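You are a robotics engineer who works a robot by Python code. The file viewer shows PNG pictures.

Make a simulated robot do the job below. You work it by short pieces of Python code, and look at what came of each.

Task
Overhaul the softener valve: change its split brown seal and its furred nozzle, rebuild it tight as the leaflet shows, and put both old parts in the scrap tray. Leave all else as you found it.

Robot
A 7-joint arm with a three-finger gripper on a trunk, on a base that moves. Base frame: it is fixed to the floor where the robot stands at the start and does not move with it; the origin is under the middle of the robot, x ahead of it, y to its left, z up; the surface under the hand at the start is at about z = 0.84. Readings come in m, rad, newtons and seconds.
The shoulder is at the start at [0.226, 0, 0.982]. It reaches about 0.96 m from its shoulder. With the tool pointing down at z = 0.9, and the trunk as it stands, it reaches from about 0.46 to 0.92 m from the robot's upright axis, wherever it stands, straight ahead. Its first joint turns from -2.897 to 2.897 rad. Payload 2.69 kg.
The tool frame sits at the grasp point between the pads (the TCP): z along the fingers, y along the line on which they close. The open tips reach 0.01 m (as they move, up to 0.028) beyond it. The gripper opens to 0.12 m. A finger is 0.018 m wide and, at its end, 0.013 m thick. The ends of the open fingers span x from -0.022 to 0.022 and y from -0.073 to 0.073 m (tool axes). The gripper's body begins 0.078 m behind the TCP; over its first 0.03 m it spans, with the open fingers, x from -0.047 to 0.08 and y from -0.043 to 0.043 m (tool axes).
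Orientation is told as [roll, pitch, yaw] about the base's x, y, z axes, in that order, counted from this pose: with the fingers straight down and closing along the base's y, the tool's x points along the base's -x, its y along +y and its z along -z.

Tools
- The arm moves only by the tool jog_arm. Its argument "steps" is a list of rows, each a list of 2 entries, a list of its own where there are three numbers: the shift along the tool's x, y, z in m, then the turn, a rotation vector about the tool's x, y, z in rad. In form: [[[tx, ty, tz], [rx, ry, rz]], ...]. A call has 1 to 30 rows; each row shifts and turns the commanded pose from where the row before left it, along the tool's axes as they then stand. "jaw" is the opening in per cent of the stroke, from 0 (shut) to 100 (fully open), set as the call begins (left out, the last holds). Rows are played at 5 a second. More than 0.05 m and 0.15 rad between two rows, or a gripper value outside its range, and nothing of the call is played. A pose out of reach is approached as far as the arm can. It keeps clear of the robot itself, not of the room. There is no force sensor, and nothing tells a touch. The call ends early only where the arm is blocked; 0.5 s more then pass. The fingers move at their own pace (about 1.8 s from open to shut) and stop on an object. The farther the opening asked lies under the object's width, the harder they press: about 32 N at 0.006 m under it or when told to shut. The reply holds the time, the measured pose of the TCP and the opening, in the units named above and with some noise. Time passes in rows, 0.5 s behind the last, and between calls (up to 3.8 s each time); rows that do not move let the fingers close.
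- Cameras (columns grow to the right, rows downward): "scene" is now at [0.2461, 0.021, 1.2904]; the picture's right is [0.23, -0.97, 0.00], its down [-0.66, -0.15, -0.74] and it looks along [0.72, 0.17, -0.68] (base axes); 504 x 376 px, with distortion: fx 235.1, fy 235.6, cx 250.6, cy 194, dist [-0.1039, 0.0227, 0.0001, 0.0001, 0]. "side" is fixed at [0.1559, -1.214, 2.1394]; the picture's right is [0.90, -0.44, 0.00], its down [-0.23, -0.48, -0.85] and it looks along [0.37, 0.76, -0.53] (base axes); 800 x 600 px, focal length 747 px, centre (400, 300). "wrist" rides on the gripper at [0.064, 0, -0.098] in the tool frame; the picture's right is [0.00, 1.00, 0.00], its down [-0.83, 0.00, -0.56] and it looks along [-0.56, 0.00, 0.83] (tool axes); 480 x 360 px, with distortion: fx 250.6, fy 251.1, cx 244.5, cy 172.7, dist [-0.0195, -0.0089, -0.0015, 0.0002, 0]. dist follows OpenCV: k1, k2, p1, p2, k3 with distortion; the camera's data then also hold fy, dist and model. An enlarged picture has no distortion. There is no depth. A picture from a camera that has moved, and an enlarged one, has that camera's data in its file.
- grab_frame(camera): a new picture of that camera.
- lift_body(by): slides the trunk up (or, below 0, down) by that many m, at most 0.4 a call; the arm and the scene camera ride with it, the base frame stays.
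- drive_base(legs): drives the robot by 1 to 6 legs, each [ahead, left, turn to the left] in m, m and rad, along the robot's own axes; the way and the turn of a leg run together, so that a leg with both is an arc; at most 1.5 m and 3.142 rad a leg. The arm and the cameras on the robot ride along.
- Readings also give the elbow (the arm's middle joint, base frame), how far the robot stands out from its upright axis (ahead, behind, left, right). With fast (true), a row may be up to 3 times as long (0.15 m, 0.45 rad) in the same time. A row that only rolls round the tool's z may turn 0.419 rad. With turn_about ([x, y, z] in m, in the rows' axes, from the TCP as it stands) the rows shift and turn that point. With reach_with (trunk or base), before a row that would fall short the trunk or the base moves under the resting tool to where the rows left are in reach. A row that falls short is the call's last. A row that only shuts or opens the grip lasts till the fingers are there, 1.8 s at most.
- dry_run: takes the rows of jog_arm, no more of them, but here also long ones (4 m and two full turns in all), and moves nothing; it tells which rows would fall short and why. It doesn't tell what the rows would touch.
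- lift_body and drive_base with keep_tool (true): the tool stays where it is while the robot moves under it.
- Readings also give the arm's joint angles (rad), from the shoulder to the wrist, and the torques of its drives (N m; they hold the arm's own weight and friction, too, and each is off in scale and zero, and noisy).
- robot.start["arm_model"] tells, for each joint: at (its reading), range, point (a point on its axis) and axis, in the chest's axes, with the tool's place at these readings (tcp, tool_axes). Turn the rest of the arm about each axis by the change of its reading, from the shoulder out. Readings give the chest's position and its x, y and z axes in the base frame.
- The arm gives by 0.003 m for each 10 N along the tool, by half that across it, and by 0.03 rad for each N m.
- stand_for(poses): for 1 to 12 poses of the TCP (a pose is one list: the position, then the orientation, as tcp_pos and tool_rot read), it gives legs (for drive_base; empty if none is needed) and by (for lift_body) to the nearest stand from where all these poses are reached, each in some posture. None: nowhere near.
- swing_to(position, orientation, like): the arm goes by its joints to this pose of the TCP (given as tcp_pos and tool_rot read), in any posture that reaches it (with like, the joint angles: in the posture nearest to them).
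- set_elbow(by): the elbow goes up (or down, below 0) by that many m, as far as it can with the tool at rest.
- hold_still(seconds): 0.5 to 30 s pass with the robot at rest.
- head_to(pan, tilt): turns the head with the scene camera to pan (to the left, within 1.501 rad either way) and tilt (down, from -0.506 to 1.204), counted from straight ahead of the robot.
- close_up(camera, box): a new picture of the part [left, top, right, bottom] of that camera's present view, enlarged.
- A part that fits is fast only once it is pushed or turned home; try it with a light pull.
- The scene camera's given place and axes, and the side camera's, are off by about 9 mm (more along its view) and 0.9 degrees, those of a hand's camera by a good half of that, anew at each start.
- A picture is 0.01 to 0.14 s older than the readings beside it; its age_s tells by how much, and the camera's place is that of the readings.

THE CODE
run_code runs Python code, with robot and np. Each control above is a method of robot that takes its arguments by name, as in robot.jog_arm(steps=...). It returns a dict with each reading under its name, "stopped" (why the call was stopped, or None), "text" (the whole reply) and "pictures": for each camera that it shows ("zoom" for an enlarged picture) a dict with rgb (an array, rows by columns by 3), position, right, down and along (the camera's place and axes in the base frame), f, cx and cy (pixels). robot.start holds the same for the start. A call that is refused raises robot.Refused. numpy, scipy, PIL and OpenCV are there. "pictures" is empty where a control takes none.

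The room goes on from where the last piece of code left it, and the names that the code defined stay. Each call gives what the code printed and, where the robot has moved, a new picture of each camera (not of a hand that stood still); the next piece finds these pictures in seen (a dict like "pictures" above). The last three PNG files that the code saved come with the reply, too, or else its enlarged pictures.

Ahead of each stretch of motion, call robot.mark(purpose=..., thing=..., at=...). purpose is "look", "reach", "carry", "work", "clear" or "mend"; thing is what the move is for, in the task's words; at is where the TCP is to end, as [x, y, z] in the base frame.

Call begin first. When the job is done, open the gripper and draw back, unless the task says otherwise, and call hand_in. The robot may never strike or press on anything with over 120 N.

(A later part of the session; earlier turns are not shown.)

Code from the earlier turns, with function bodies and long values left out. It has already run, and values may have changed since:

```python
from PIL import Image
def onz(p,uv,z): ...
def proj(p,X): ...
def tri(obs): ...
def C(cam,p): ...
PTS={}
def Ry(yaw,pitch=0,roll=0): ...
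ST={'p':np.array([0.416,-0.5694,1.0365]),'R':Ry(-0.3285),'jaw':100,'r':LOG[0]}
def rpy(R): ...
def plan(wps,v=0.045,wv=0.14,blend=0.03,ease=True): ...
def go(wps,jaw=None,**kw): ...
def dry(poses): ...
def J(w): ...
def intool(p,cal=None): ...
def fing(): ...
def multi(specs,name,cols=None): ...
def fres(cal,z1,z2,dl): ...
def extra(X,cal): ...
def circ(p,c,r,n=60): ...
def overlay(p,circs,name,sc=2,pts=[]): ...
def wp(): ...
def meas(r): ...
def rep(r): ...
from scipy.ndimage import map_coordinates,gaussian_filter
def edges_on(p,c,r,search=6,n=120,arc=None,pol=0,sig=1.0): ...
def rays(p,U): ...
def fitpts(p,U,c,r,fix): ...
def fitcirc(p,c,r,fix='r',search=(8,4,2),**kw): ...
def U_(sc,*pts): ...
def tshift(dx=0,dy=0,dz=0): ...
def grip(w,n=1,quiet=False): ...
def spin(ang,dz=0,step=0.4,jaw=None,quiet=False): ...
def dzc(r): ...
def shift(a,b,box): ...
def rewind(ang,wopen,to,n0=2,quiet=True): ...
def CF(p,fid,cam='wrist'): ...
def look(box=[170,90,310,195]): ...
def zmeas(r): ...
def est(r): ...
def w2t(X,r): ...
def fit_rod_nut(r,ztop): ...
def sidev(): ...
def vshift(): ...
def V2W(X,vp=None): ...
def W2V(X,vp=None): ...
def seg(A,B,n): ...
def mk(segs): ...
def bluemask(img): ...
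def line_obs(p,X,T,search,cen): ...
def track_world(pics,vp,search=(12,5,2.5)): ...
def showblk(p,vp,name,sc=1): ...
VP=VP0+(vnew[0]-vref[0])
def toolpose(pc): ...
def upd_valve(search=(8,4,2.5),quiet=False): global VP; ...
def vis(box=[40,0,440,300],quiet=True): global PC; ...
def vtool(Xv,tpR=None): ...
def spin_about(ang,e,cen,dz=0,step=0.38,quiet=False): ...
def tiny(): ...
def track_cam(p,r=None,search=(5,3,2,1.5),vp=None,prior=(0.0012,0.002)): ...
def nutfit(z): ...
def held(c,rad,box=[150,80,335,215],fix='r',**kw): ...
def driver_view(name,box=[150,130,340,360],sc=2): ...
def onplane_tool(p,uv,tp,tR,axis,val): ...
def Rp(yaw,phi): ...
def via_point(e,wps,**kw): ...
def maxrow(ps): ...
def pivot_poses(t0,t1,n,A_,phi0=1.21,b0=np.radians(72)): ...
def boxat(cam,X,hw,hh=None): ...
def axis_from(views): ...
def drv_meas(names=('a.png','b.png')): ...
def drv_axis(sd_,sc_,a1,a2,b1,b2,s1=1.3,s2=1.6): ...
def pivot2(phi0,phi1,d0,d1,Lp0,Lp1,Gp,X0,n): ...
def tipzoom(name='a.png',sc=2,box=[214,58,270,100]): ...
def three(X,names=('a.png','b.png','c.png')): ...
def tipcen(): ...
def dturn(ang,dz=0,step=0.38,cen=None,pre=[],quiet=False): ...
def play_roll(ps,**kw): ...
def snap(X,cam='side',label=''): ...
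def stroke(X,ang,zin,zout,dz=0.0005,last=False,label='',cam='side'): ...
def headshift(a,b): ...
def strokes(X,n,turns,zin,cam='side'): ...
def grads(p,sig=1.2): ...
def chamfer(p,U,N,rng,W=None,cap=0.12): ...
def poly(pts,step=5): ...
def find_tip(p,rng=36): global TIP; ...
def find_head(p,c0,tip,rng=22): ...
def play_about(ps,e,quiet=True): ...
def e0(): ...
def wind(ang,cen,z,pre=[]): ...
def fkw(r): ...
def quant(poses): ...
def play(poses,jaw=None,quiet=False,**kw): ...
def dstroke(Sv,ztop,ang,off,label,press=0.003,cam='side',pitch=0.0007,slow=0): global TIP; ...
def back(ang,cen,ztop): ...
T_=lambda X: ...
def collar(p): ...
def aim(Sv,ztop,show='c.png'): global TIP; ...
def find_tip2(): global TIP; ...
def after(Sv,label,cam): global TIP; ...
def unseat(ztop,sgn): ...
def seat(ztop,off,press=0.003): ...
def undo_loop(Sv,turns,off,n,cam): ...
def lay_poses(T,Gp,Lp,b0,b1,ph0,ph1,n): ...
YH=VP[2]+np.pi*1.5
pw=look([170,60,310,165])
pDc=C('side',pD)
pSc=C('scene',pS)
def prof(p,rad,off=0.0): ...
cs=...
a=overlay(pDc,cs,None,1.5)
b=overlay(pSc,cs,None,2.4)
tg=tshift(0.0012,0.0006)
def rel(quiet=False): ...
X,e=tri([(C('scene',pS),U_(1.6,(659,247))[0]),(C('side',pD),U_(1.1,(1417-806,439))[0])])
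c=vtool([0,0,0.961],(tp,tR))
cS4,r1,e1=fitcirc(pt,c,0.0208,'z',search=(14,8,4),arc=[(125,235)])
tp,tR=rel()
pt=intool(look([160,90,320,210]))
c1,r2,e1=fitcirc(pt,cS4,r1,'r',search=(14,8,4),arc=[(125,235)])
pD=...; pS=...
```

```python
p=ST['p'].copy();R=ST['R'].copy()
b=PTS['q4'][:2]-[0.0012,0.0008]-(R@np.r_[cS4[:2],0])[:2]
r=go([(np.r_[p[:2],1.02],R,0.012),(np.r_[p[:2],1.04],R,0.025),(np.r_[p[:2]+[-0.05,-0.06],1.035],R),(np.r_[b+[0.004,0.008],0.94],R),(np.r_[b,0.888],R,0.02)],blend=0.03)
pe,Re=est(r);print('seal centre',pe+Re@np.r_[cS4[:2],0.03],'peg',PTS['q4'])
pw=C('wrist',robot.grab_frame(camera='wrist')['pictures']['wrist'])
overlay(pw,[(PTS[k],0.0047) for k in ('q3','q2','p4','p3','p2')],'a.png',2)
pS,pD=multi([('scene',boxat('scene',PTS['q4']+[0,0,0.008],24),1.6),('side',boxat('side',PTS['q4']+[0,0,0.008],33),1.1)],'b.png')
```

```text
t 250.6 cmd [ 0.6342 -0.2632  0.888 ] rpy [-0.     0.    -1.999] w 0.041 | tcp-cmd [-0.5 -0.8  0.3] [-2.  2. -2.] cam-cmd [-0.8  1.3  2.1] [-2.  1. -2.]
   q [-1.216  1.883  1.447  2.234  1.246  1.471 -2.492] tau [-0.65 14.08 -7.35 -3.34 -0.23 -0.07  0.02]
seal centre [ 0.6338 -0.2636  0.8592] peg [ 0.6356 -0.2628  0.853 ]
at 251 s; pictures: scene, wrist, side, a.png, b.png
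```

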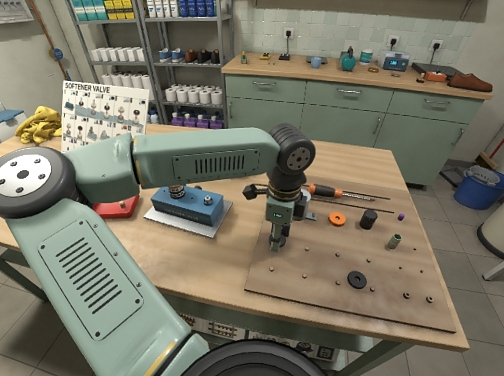

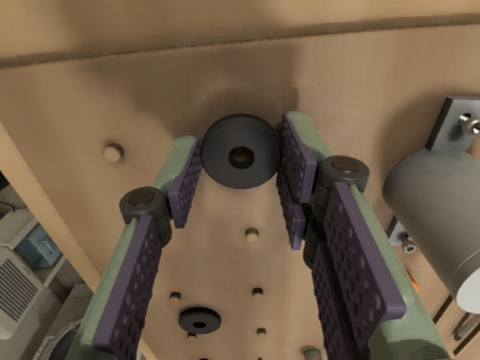

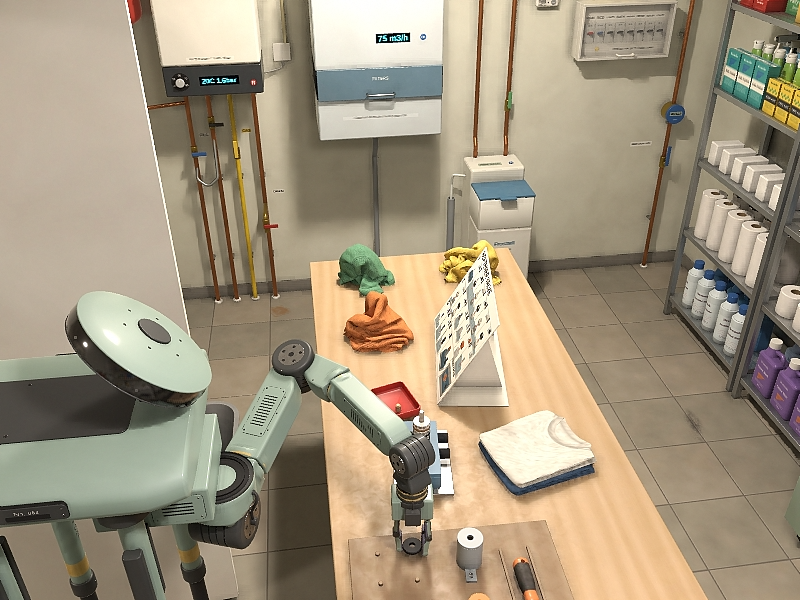

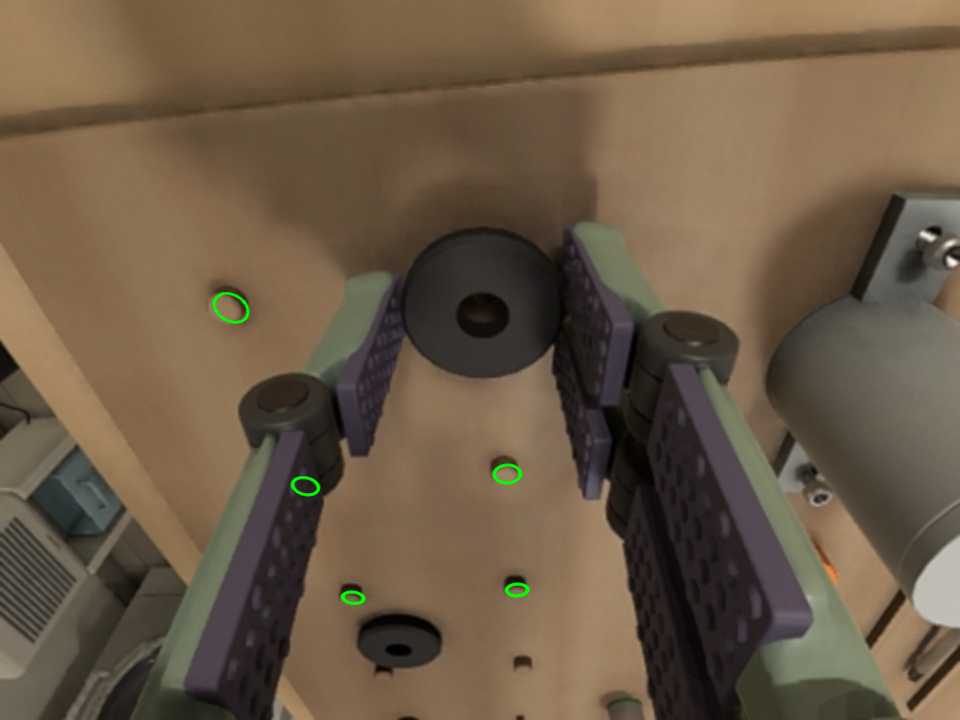

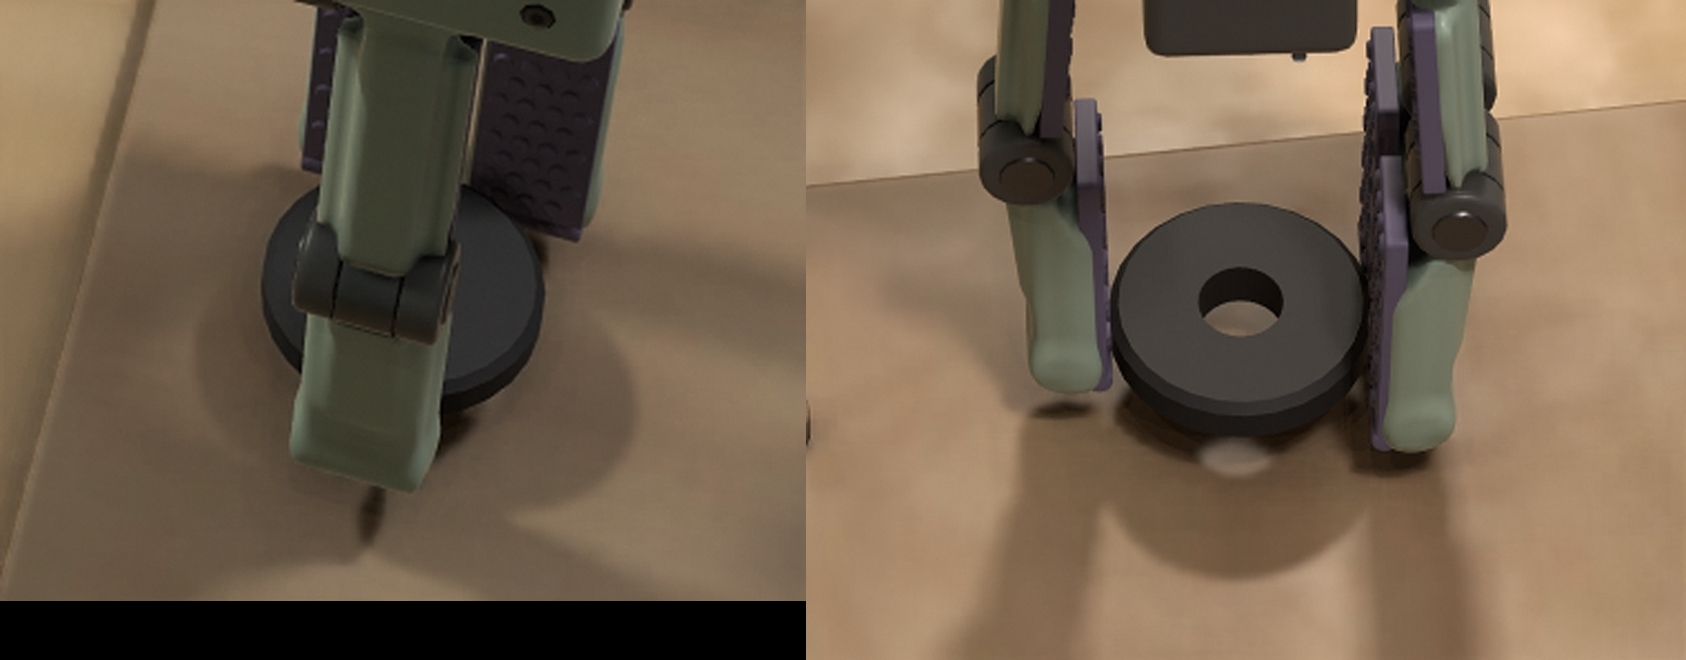

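```python
def pegfix(keys,r,show=None):
    """world offset of the tool (true minus est) from visible peg tops"""
    pe,Re=est(r);out=[];ims=[]
    p0=intool(robot.grab_frame(camera='wrist')['pictures']['wrist'])
    for k in keys:
        c=Re.T@(PTS[k]-pe);u=proj(p0,c)[0]
        pt=intool(look([float(u[0]-40),float(u[1]-30),float(u[0]+40),float(u[1]+30)]))
        a0=np.degrees(np.arctan2(c[1],c[0]-0.064))
        c1,r1,e1=fitcirc(pt,c,0.0047,'zr',search=(18,10,5),arc=[(a0-100,a0+100)],sig=2)
        out.append(Re@(c-c1));ims.append(overlay(pt,[(c1,0.0047)],None,1))
    if show: Image.fromarray(np.hstack(ims)).save(show)
    print('peg offsets',np.round(np.array(out)[:,:2]*1000,1).tolist())
    return np.mean(out,0)
d=pegfix(['p4','q3'],r,'a.png')
pe,Re=est(r);cs=pe+d+Re@np.r_[cS4[:2],0.03];print(cs,PTS['q4']-cs)
cD=fitcirc(C('side',pD),np.r_[cs[:2],pe[2]-0.0237],0.0211,'zr',search=(10,5,3),arc=[(10,140)]);print(cD)
```

```text
peg offsets [[1.3, 0.5], [0.4, 1.0]]
[ 0.6346 -0.2628  0.8592] [ 0.001  -0.     -0.0062]
(array([ 0.6351, -0.2618,  0.8655]), 0.0211, np.float64(0.072))
at 251 s; pictures: a.png
```

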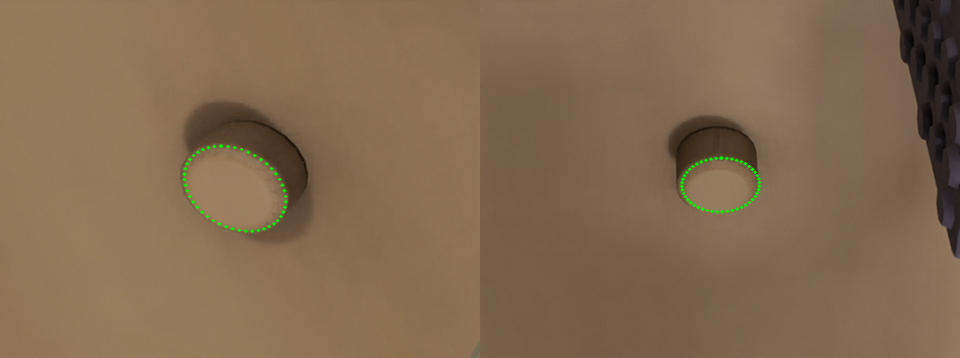

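```python
r=go([(np.r_[ST['p'][:2]+[0.0008,0],0.8782],ST['R'],0.004)])
pe,Re=est(r);print(pe);S4SET=(ST['p'].copy(),pe)
pt,c=held(cS4,0.0211,box=[160,90,320,210],arc=[(125,235)])
RODCMD=np.array([0.7873,-0.0089])
def to_rod(z,jaw,n0=1,zc=1.035,v2=0.02):
    p=ST['p'].copy();R=ST['R'].copy();d=RODCMD-p[:2];d/=np.linalg.norm(d)
    return play([(p,R)]*n0+plan([(p+[0,0,0.03],R,0.02),(np.r_[p[:2]+d*0.04,0.98],R),(np.r_[RODCMD-d*0.06,zc+0.005],Ry(YH)),(np.r_[RODCMD,zc],Ry(YH),0.035),(np.r_[RODCMD,z],Ry(YH),v2)],blend=0.025),jaw=J(jaw))
if abs(c[2]-cS4[2])<0.002:
    robot.mark(purpose='reach',thing='white spacer',at=[VP[0],VP[1],0.9755])
    r=to_rod(0.975,0.052)
    tp,tR=rel();upd_valve()
    pt=intool(look([160,90,320,210]));c=vtool([0,0,0.9546],(tp,tR));c1,r1,e1=fitcirc(pt,c,0.0198,'z',search=(14,8,4),arc=[(110,250)]);print(c*1000,c1*1000,r1,e1)
    overlay(pt,[(c1,r1)],'a.png',2)
    pS,pD=multi([('scene',boxat('scene',[VP[0],VP[1],0.96],21),1.4),('side',boxat('side',PTS['q4'],30),0.8)],'b.png')
```

```text
t 251.8 cmd [ 0.6349 -0.2633  0.8782] rpy [-0.     0.    -1.999] w 0.041 | tcp-cmd [0.3 0.8 1. ] [-1.  4. -2.] cam-cmd [0.7 0.1 1.6] [-2.  3. -2.]
   q [-1.211  1.874  1.471  2.236  1.269  1.459 -2.492] tau [-0.56 13.75 -7.86 -2.75 -0.16 -0.18 -0.03]
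[ 0.6354 -0.2629  0.8795]
held [ 0.18  0.45 23.06] 21.1 0.016
t 255.6 cmd [ 0.7873 -0.0089  0.975 ] rpy [-0.     0.    -1.999] w 0.0525 | tcp-cmd [ 2.1  0.4 -0.7] [-1.  4. -2.] cam-cmd [2.4 1.2 0. ] [-0.  3. -1.]
   q [-1.436  1.834  1.374  1.56   1.302  1.766 -1.646] tau [-0.31 19.38 -9.31 -2.04 -0.25 -0.22 -0.1 ]
tool [ 0.7897 -0.009   0.9766] [-0.003  -0.0031 -1.9987] tool-cmd [ 2.4 -0.   1.6] rodtop in tool [-0.6  -0.53 -7.36]
valve [ 0.7887 -0.0097 -0.4274] moved [-0.3 -0.5  1.2] 183 0.33
[-1.0479 -0.4826 22.0433] [-1.8347  0.2197 22.0433] 0.020162380792409985 0.044
at 256 s; pictures: scene, wrist, side, a.png, b.png
```

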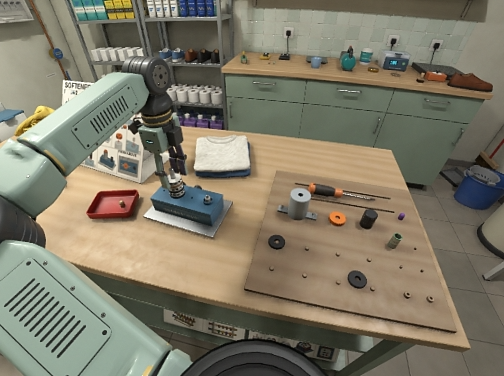

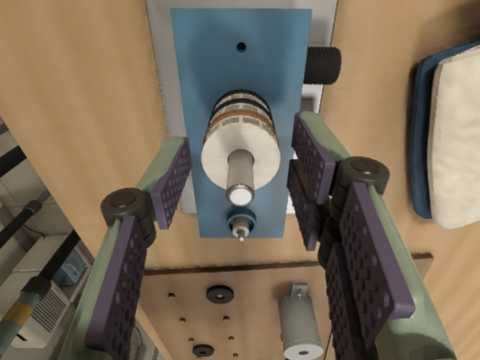

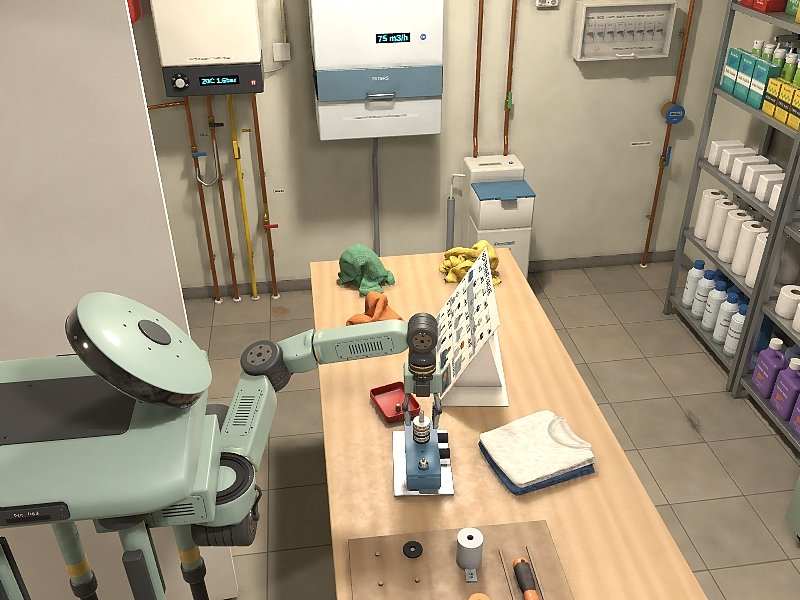

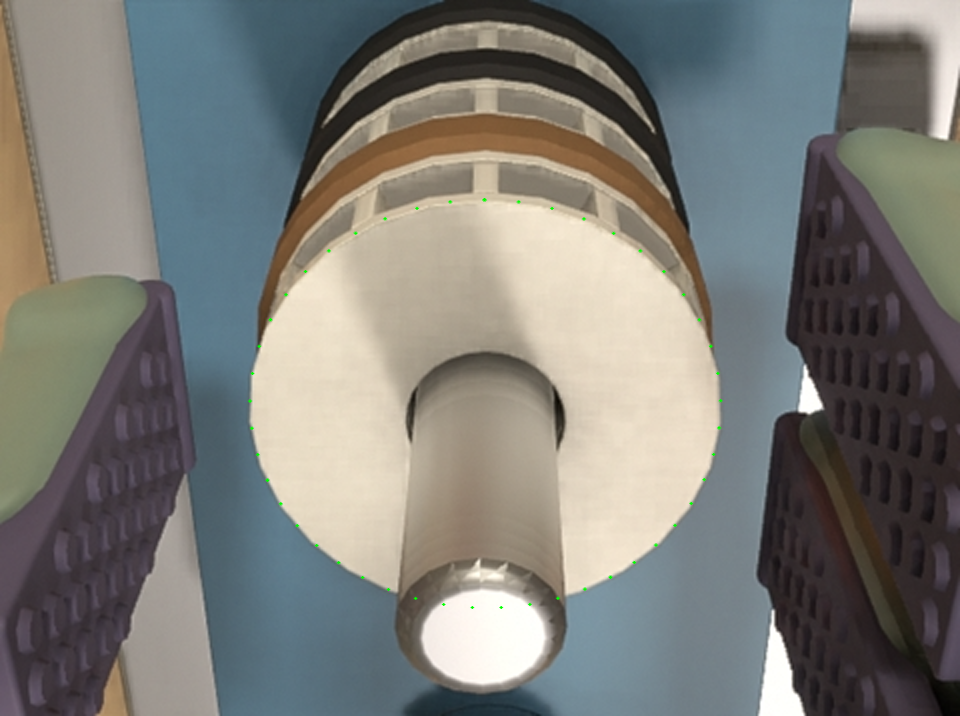

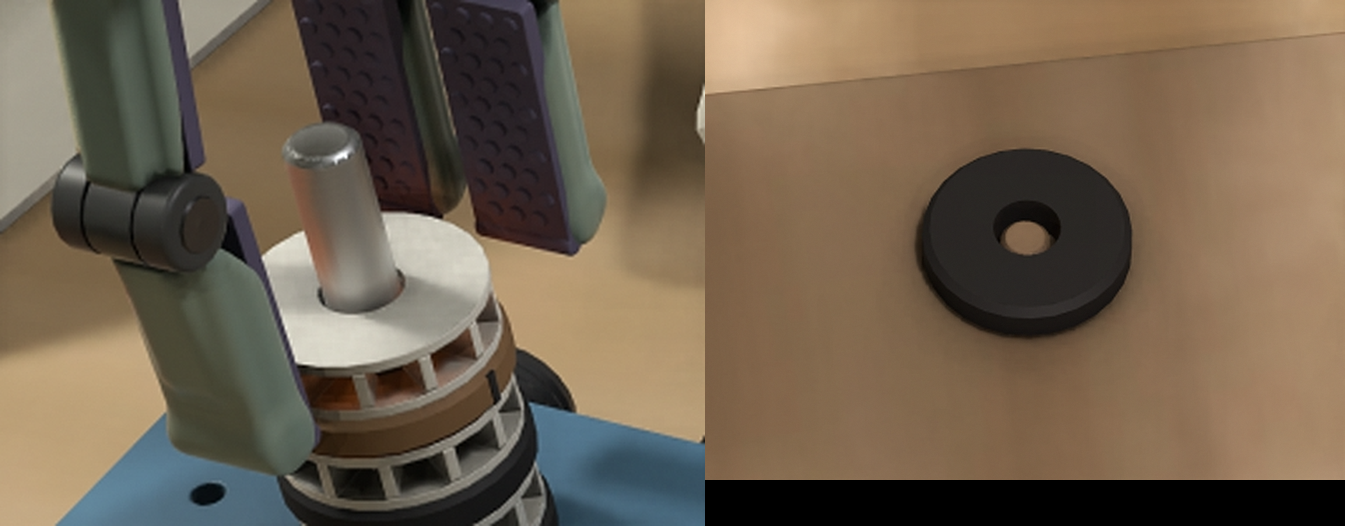

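```python
r=play([(tshift(-0.0012,0.0,0.0008),ST['R'])]*2,jaw=J(0.036))
tp,tR=rel();SPPICK=(ST['p'].copy(),tp,tR)
pt=intool(look([160,90,320,210]));c=vtool([0,0,0.9546],(tp,tR));cSP,rSP,e1=fitcirc(pt,c,0.020,'z',search=(10,6,3),arc=[(125,235),(-50,50)]);print(c*1000,cSP*1000,rSP,e1)
robot.mark(purpose='carry',thing='white spacer',at=[0.610,-0.3335,0.880])
p=ST['p'].copy()
r=go([(p+[0,0,0.012],ST['R'],0.006),(np.r_[p[:2],1.032],ST['R'],0.012)])
tp,tR=rel()
pt,c1=held(cSP,rSP,box=[160,90,320,210],arc=[(125,235),(-50,50)])
overlay(pt,[(c1,rSP)],'a.png',2)
pS,pD=multi([('scene',boxat('scene',[VP[0],VP[1],0.975],28),1.6),('side',boxat('side',[VP[0],VP[1],0.975],36),1.1)],'b.png')
```

```text
t 256.3 cmd [ 0.7868 -0.01    0.9742] rpy [-0.     0.    -1.999] w 0.0385 | tcp-cmd [2.5 0.7 0.1] [-1.  4. -2.] cam-cmd [3.1 1.1 0.6] [-1.  3. -2.]
   q [-1.436  1.834  1.374  1.562  1.3    1.766 -1.649] tau [-0.45 19.5  -8.75 -2.36 -0.19 -0.1  -0.04]
tool [ 0.789  -0.0102  0.9748] [-0.0029 -0.0036 -1.9982] tool-cmd [ 2.2 -0.2  0.6] rodtop in tool [ 0.23 -0.53 -9.17]
[ 0.3345 -0.4455 20.226 ] [-0.4797  0.5041 20.226 ] 0.020329757500509554 0.055
t 258.2 cmd [ 0.7868 -0.01    1.032 ] rpy [-0.     0.    -1.999] w 0.0385 | tcp-cmd [ 0.7 -1.3 -0.1] [-1.  4. -2.] cam-cmd [ 1.3 -0.8  0.4] [-1.  4. -2.]
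   q [-1.408  1.899  1.306  1.477  1.253  1.854 -1.628] tau [-0.09 20.16 -8.2  -2.43 -0.19 -0.13 -0.03]
tool [ 0.7882 -0.0122  1.0319] [-0.0034 -0.0034 -1.9995] tool-cmd [ 1.4 -2.2 -0.1] rodtop in tool [ 2.62 -0.42 47.91]
held [-0.45  0.48 20.18] 20.33 0.046
at 258 s; pictures: scene, wrist, side, a.png, b.png
```

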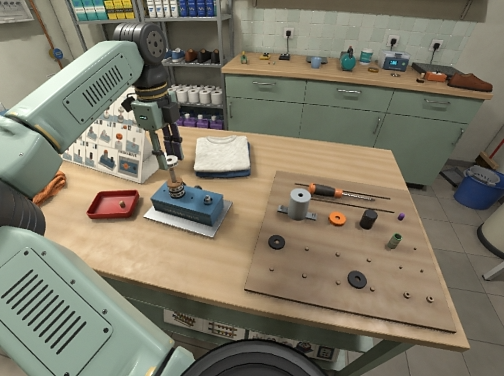

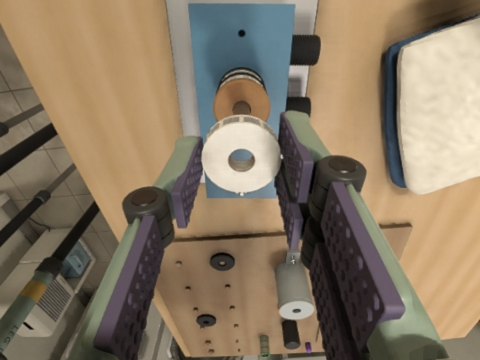

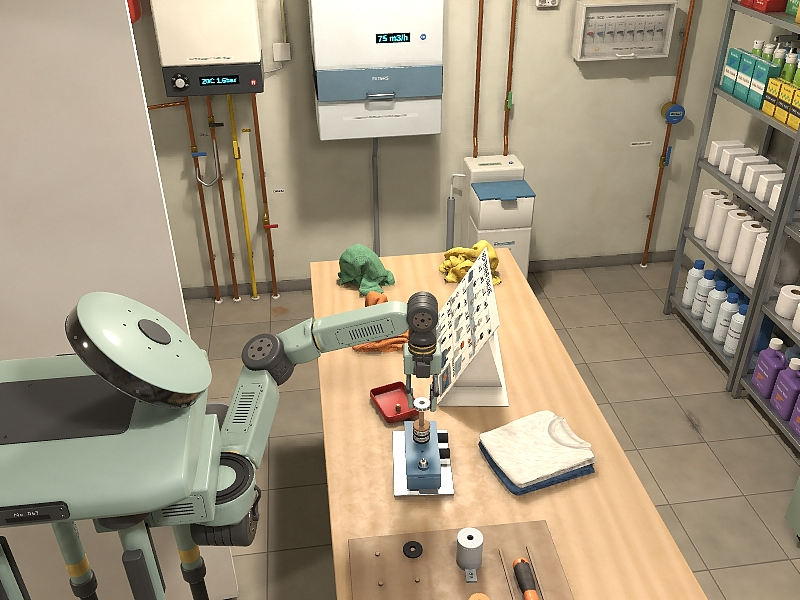

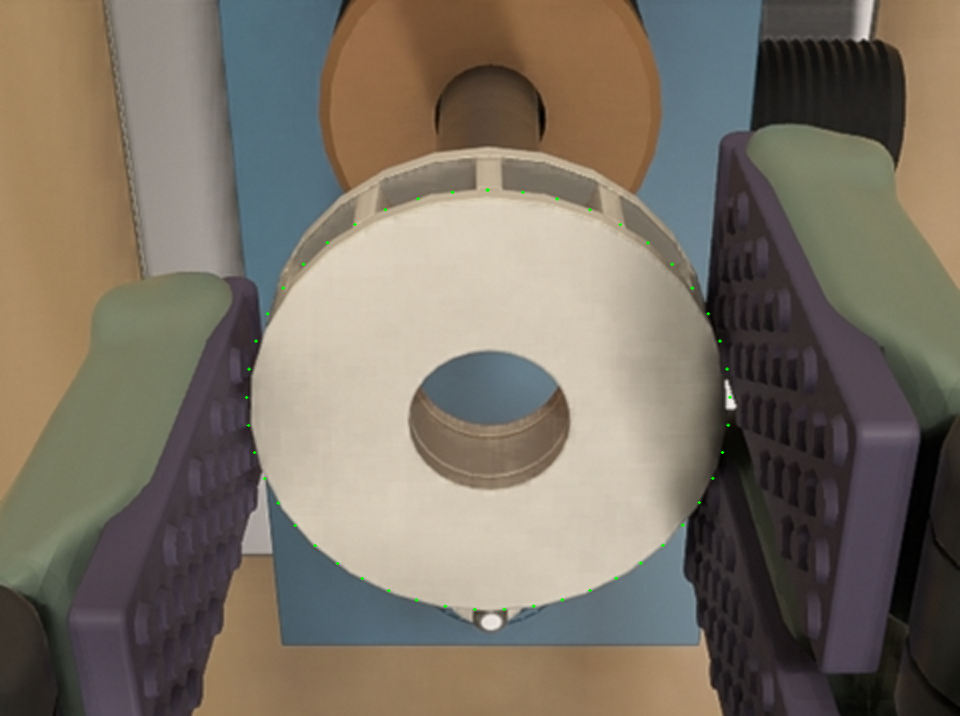

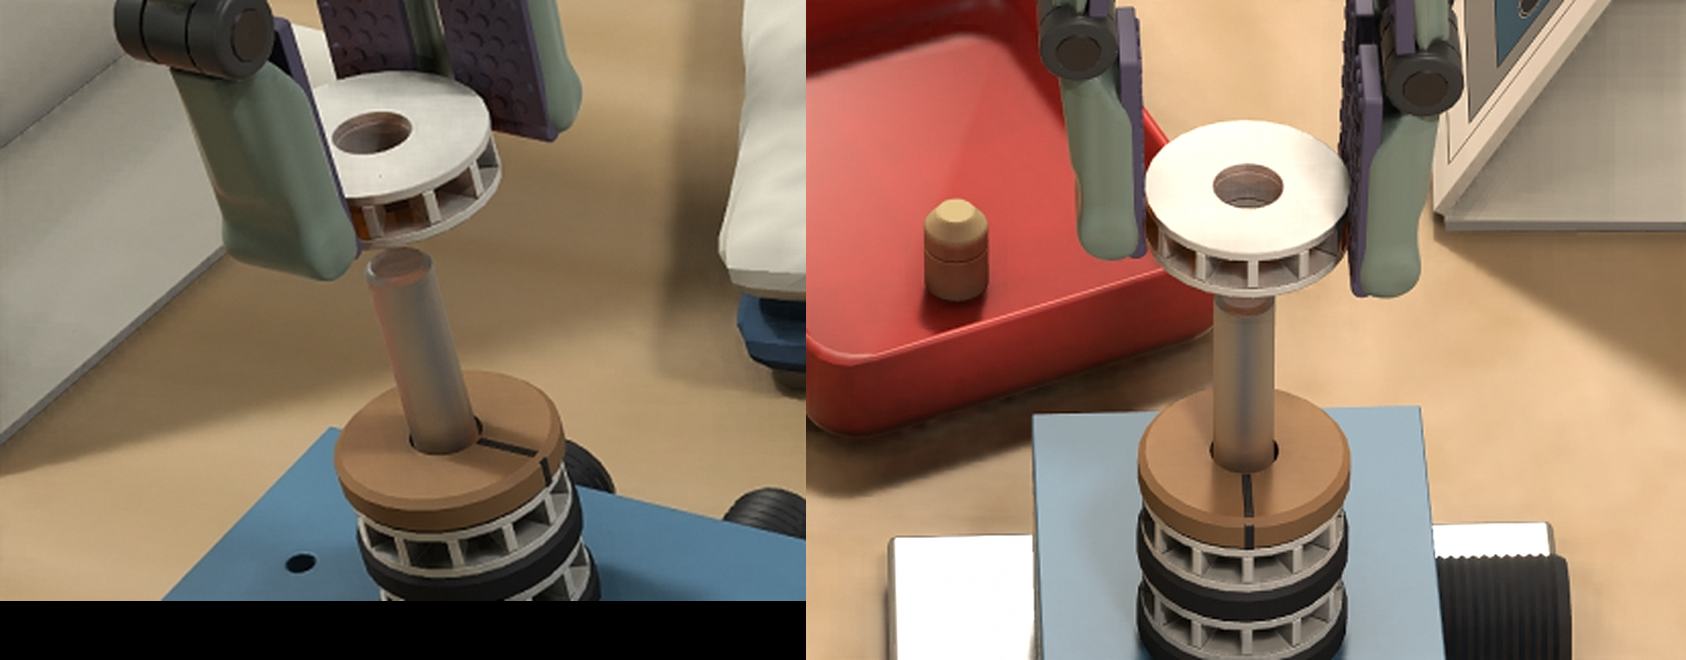

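```python
p=ST['p'].copy();R=ST['R'].copy()
b=PTS['q3'][:2]-[0.0002,0.0006]-(R@np.r_[cSP[:2],0])[:2]
r=go([(np.r_[p[:2]+[-0.04,-0.07],1.035],R),(np.r_[b+[0.004,0.008],0.945],R),(np.r_[b,0.889],R,0.02)],blend=0.035)
d=pegfix(['p3','q2'],r,'a.png')
pe,Re=est(r);cs=pe+d+Re@np.r_[cSP[:2],0.03];err=(PTS['q3']-cs)[:2];print(cs,err)
if np.linalg.norm(err)<0.003:
    r=go([(np.r_[ST['p'][:2]+err*0.8,0.8797],ST['R'],0.004)])
    pe,Re=est(r);print(pe);SPSET=(ST['p'].copy(),pe)
    pt,c=held(cSP,rSP,box=[160,90,320,210],arc=[(125,235),(-50,50)])
pS,pD=multi([('scene',boxat('scene',PTS['q3']+[0,0,0.008],24),1.4),('side',boxat('side',PTS['q3']+[0,0,0.008],33),1)],'b.png')
```

```text
t 261.3 cmd [ 0.6099 -0.3335  0.889 ] rpy [-0.     0.    -1.999] w 0.0385 | tcp-cmd [0.5 1.5 1.5] [-1.  4. -2.] cam-cmd [ 0.5 -0.   0.9] [-2.  3. -1.]
   q [-1.012  1.89   1.449  2.22   1.241  1.471 -2.681] tau [-0.4  13.13 -8.18 -3.04 -0.29 -0.15  0.01]
peg offsets [[1.6, 0.9], [0.8, 2.2]]
[ 0.6117 -0.3319  0.8602] [-0.0015 -0.0016]
t 262.3 cmd [ 0.6088 -0.3347  0.8797] rpy [-0.     0.    -1.999] w 0.0385 | tcp-cmd [0.8 1.6 1.4] [-1.  5. -2.] cam-cmd [1.4 0.7 0.4] [-2.  4. -1.]
   q [-1.004  1.873  1.464  2.227  1.264  1.47  -2.693] tau [-0.29 13.56 -8.23 -3.29 -0.21 -0.18 -0.09]
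[ 0.6099 -0.3335  0.8806]
held [-0.35  0.5  20.01] 20.33 0.055
at 262 s; pictures: scene, wrist, side, a.png, b.png
```

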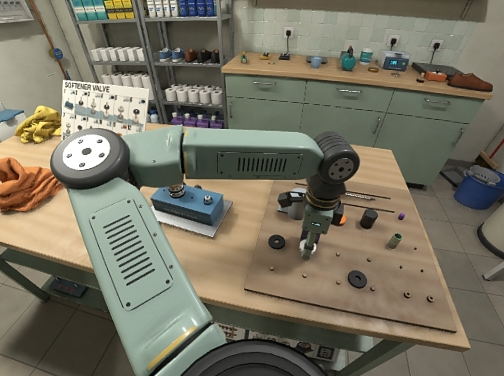

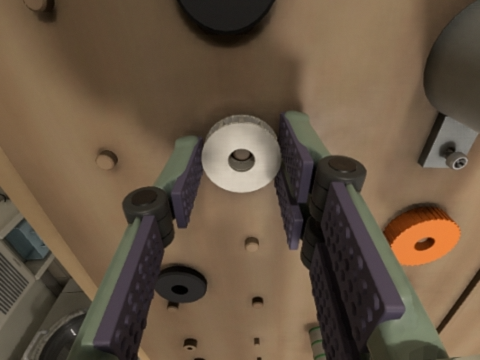

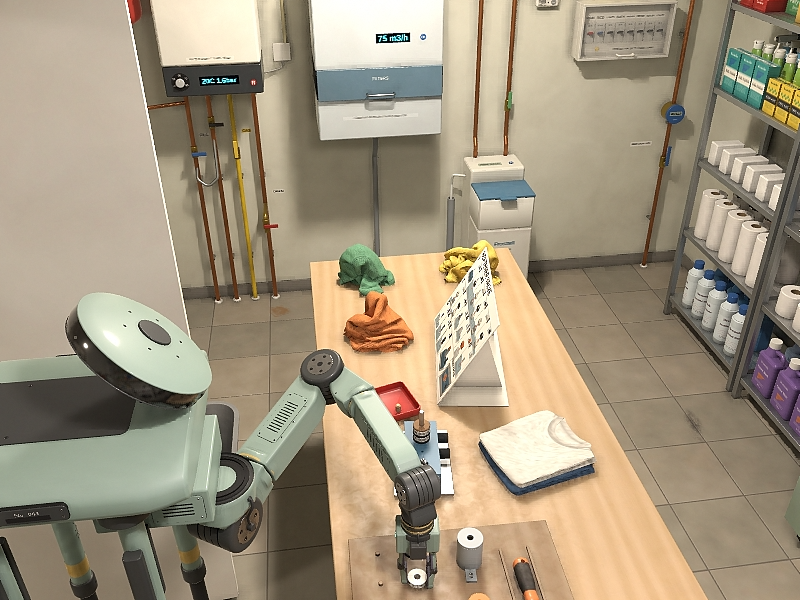

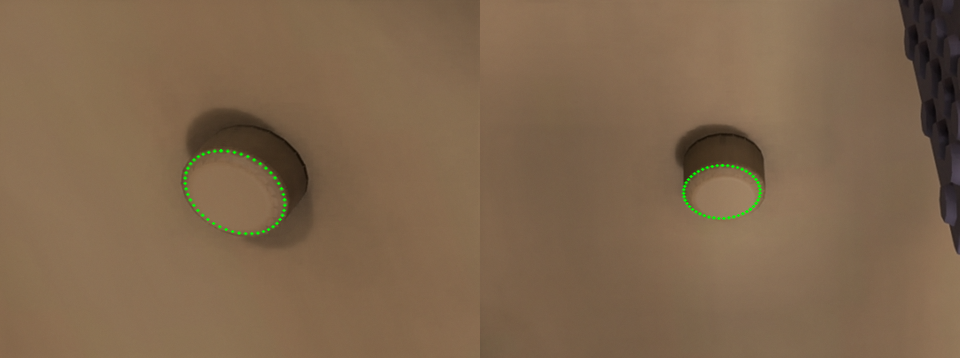

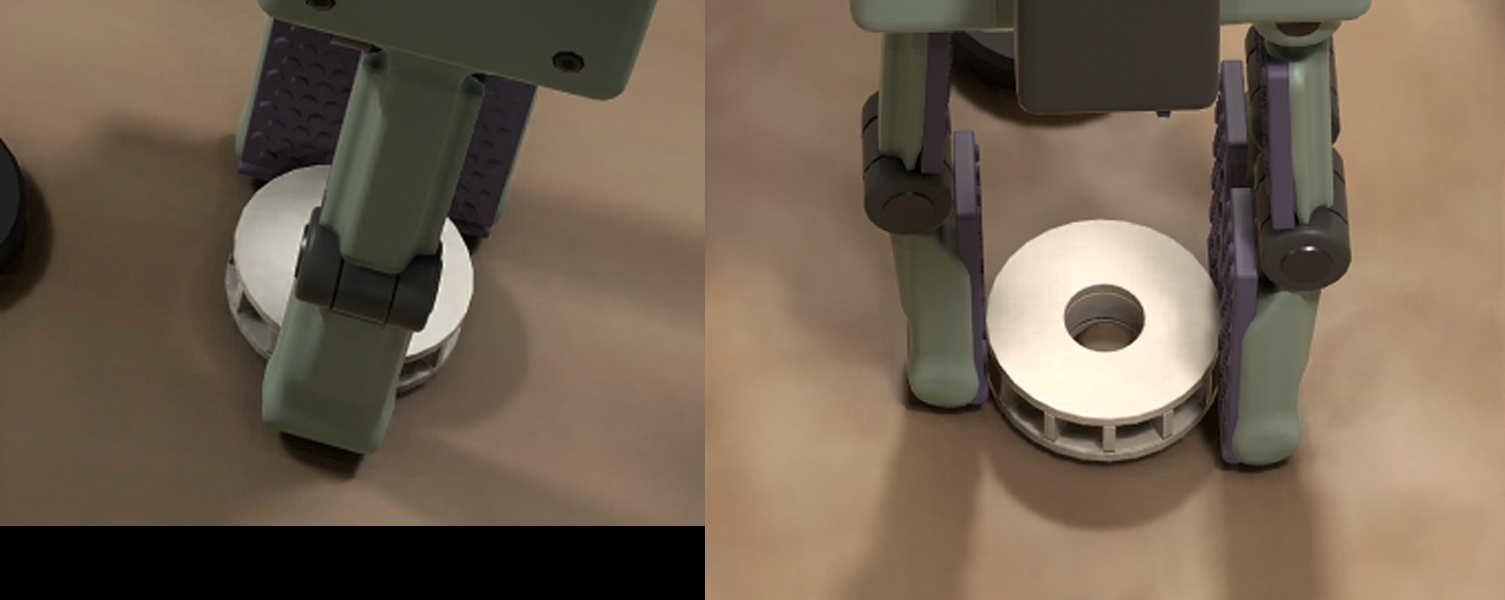

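```python
RODCMD=np.array([0.7868,-0.0097])
robot.mark(purpose='reach',thing='split brown seal',at=[VP[0],VP[1],0.966])
r=to_rod(0.965,0.052)
tp,tR=rel();upd_valve()
pt=intool(look([160,90,320,210]));c=vtool([0,0,0.9423],(tp,tR));c1,r1,e1=fitcirc(pt,c,0.021,'z',search=(14,8,4),arc=[(95,150),(210,265)]);print(c*1000,c1*1000,r1,e1)
overlay(pt,[(c1,r1)],'a.png',2)
pS,pD=multi([('scene',boxat('scene',[VP[0],VP[1],0.95],21),1.4),('side',boxat('side',PTS['q3']+[0.01,0.03,0],44),0.8)],'b.png')
```

```text
t 266.4 cmd [ 0.7868 -0.0097  0.965 ] rpy [-0.     0.    -1.999] w 0.0525 | tcp-cmd [1.9 0.2 0.3] [-1.  5. -2.] cam-cmd [ 1.9 -0.3  1. ] [-1.  3. -2.]
   q [-1.436  1.805  1.368  1.576  1.328  1.77  -1.658] tau [-0.26 20.11 -8.85 -1.97 -0.33 -0.12 -0.03]
tool [ 0.7886 -0.0103  0.9656] [-0.0027 -0.0026 -1.9985] tool-cmd [ 1.8 -0.6  0.6] rodtop in tool [  0.48  -0.19 -18.44]
valve [ 0.7887 -0.0098 -0.4276] moved [ 0.  -0.  -0.2] 174 0.33
[ 0.5917 -0.0517 23.2603] [-0.351   0.4368 23.2603] 0.020963097725449978 0.032
at 266 s; pictures: scene, wrist, side, a.png, b.png
```

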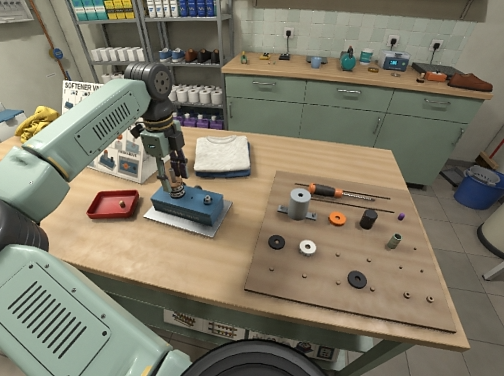

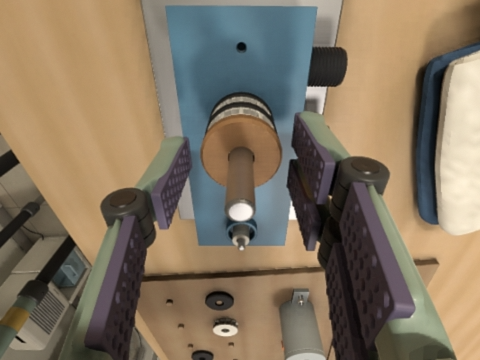

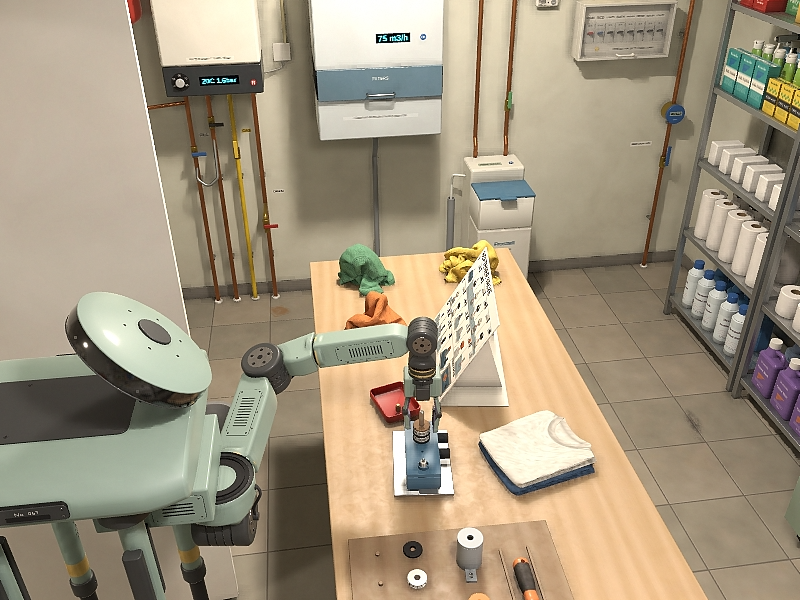

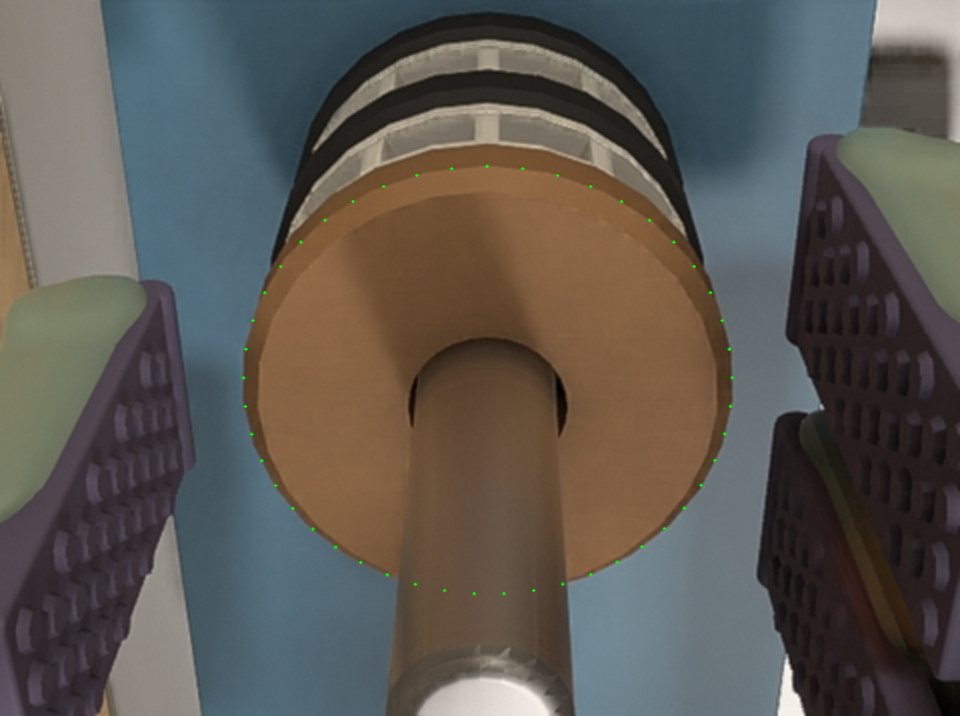

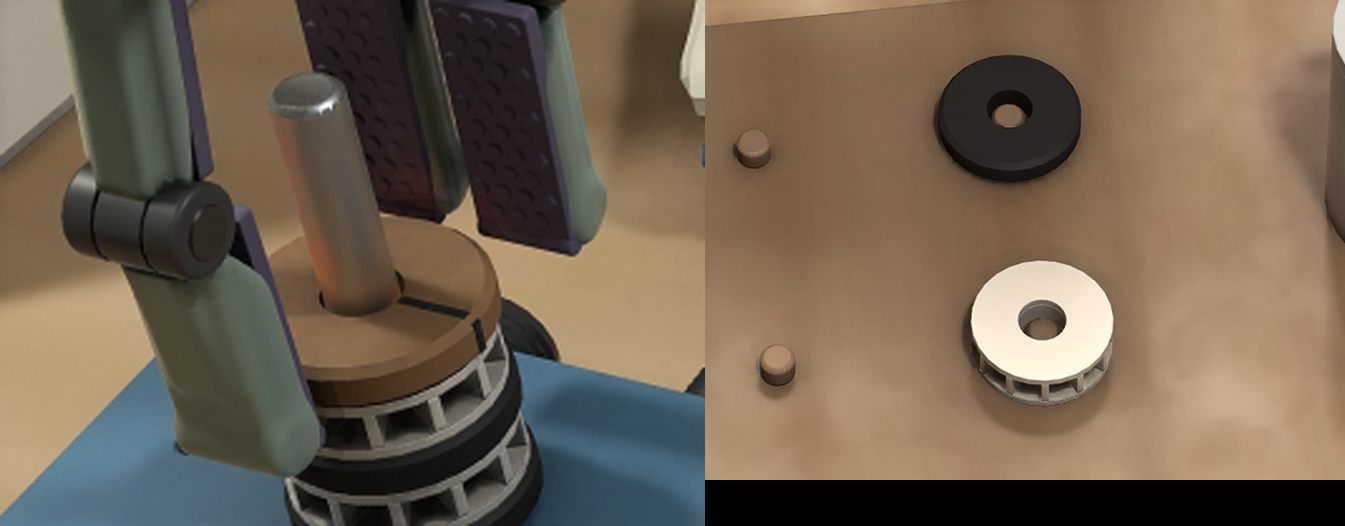

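```python
pS,pD=multi([('scene',boxat('scene',[0.813,0.191,0.86],40),1.4),('side',boxat('side',[0.813,0.191,0.86],44),1)],'b.png')
pSc=C('scene',pS)
im=overlay(pSc,[(np.array([0.812,0.222,0.851]),0.021)],'a.png',2,pts=[[0.813+dx,0.191+dy,0.865] for dx in (-0.05,0,0.05) for dy in (-0.0625,0,0.0625)])
```

```text
at 266 s; pictures: b.png, a.png
```

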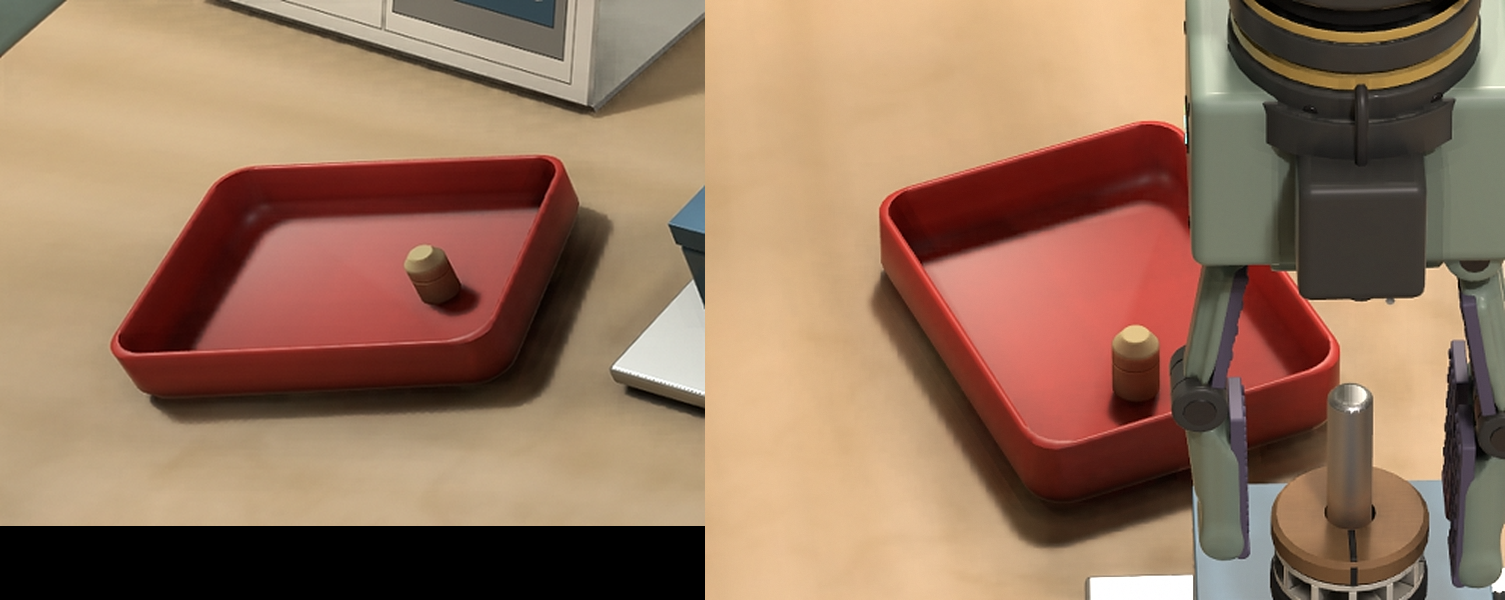

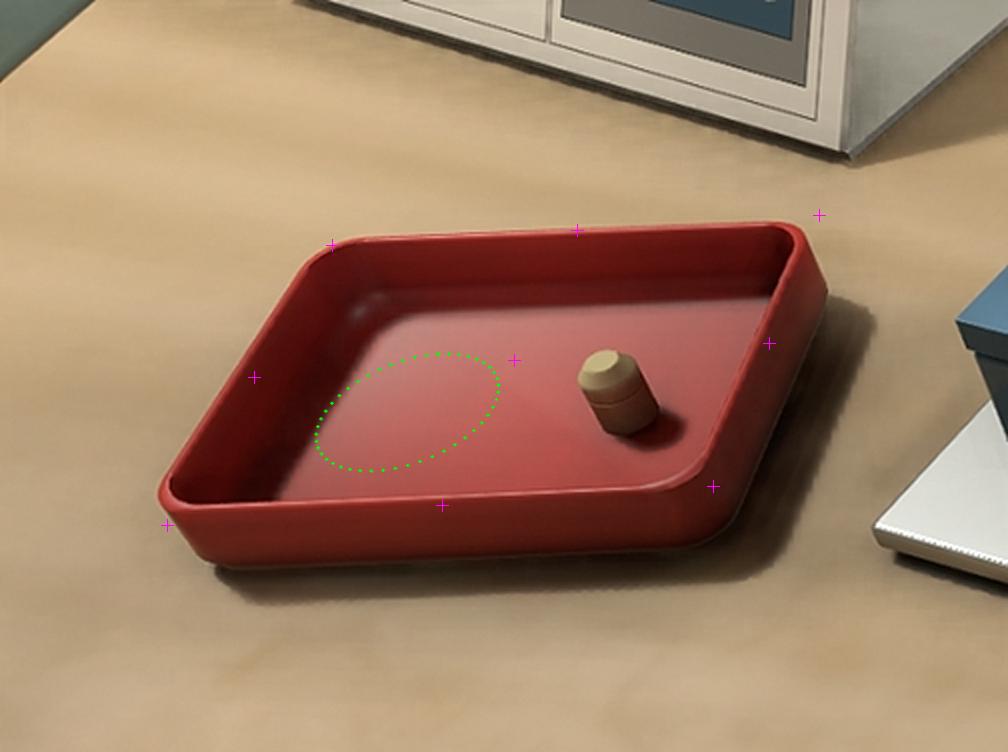

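```python
for nm,u in dict(near1=(200,505),near2=(640,487),far1=(380,240),far2=(760,226),left1=(185,465),left2=(300,275),right1=(790,255),right2=(708,455)).items():
    print(nm,onz(pSc,U_(2,u)[0],0.865))
print('leaflet',onz(pSc,U_(2,(850,158))[0],0.84),onz(pSc,U_(2,(300,2))[0],0.84))
YT=4.68
ps=plan([(np.r_[ST['p'][:2],1.03],ST['R']),(np.array([0.805,0.17,1.0]),Ry(YT)),(np.array([0.812,0.22,0.93]),Ry(YT)),(np.array([0.812,0.22,0.878]),Ry(YT))]);_=dry(ps)
```

```text
near1 [0.7689 0.2485 0.865 ]
near2 [0.7646 0.146  0.865 ]
far1 [0.864  0.2417 0.865 ]
far2 [0.8599 0.1431 0.865 ]
left1 [0.783  0.2578 0.865 ]
left2 [0.8517 0.2573 0.865 ]
right1 [0.8472 0.1321 0.865 ]
right2 [0.7739 0.1328 0.865 ]
leaflet [0.9183 0.1414 0.84  ] [1.0129 0.3296 0.84  ]
every row is in reach
at 266 s; pictures: scene, wrist, side
```

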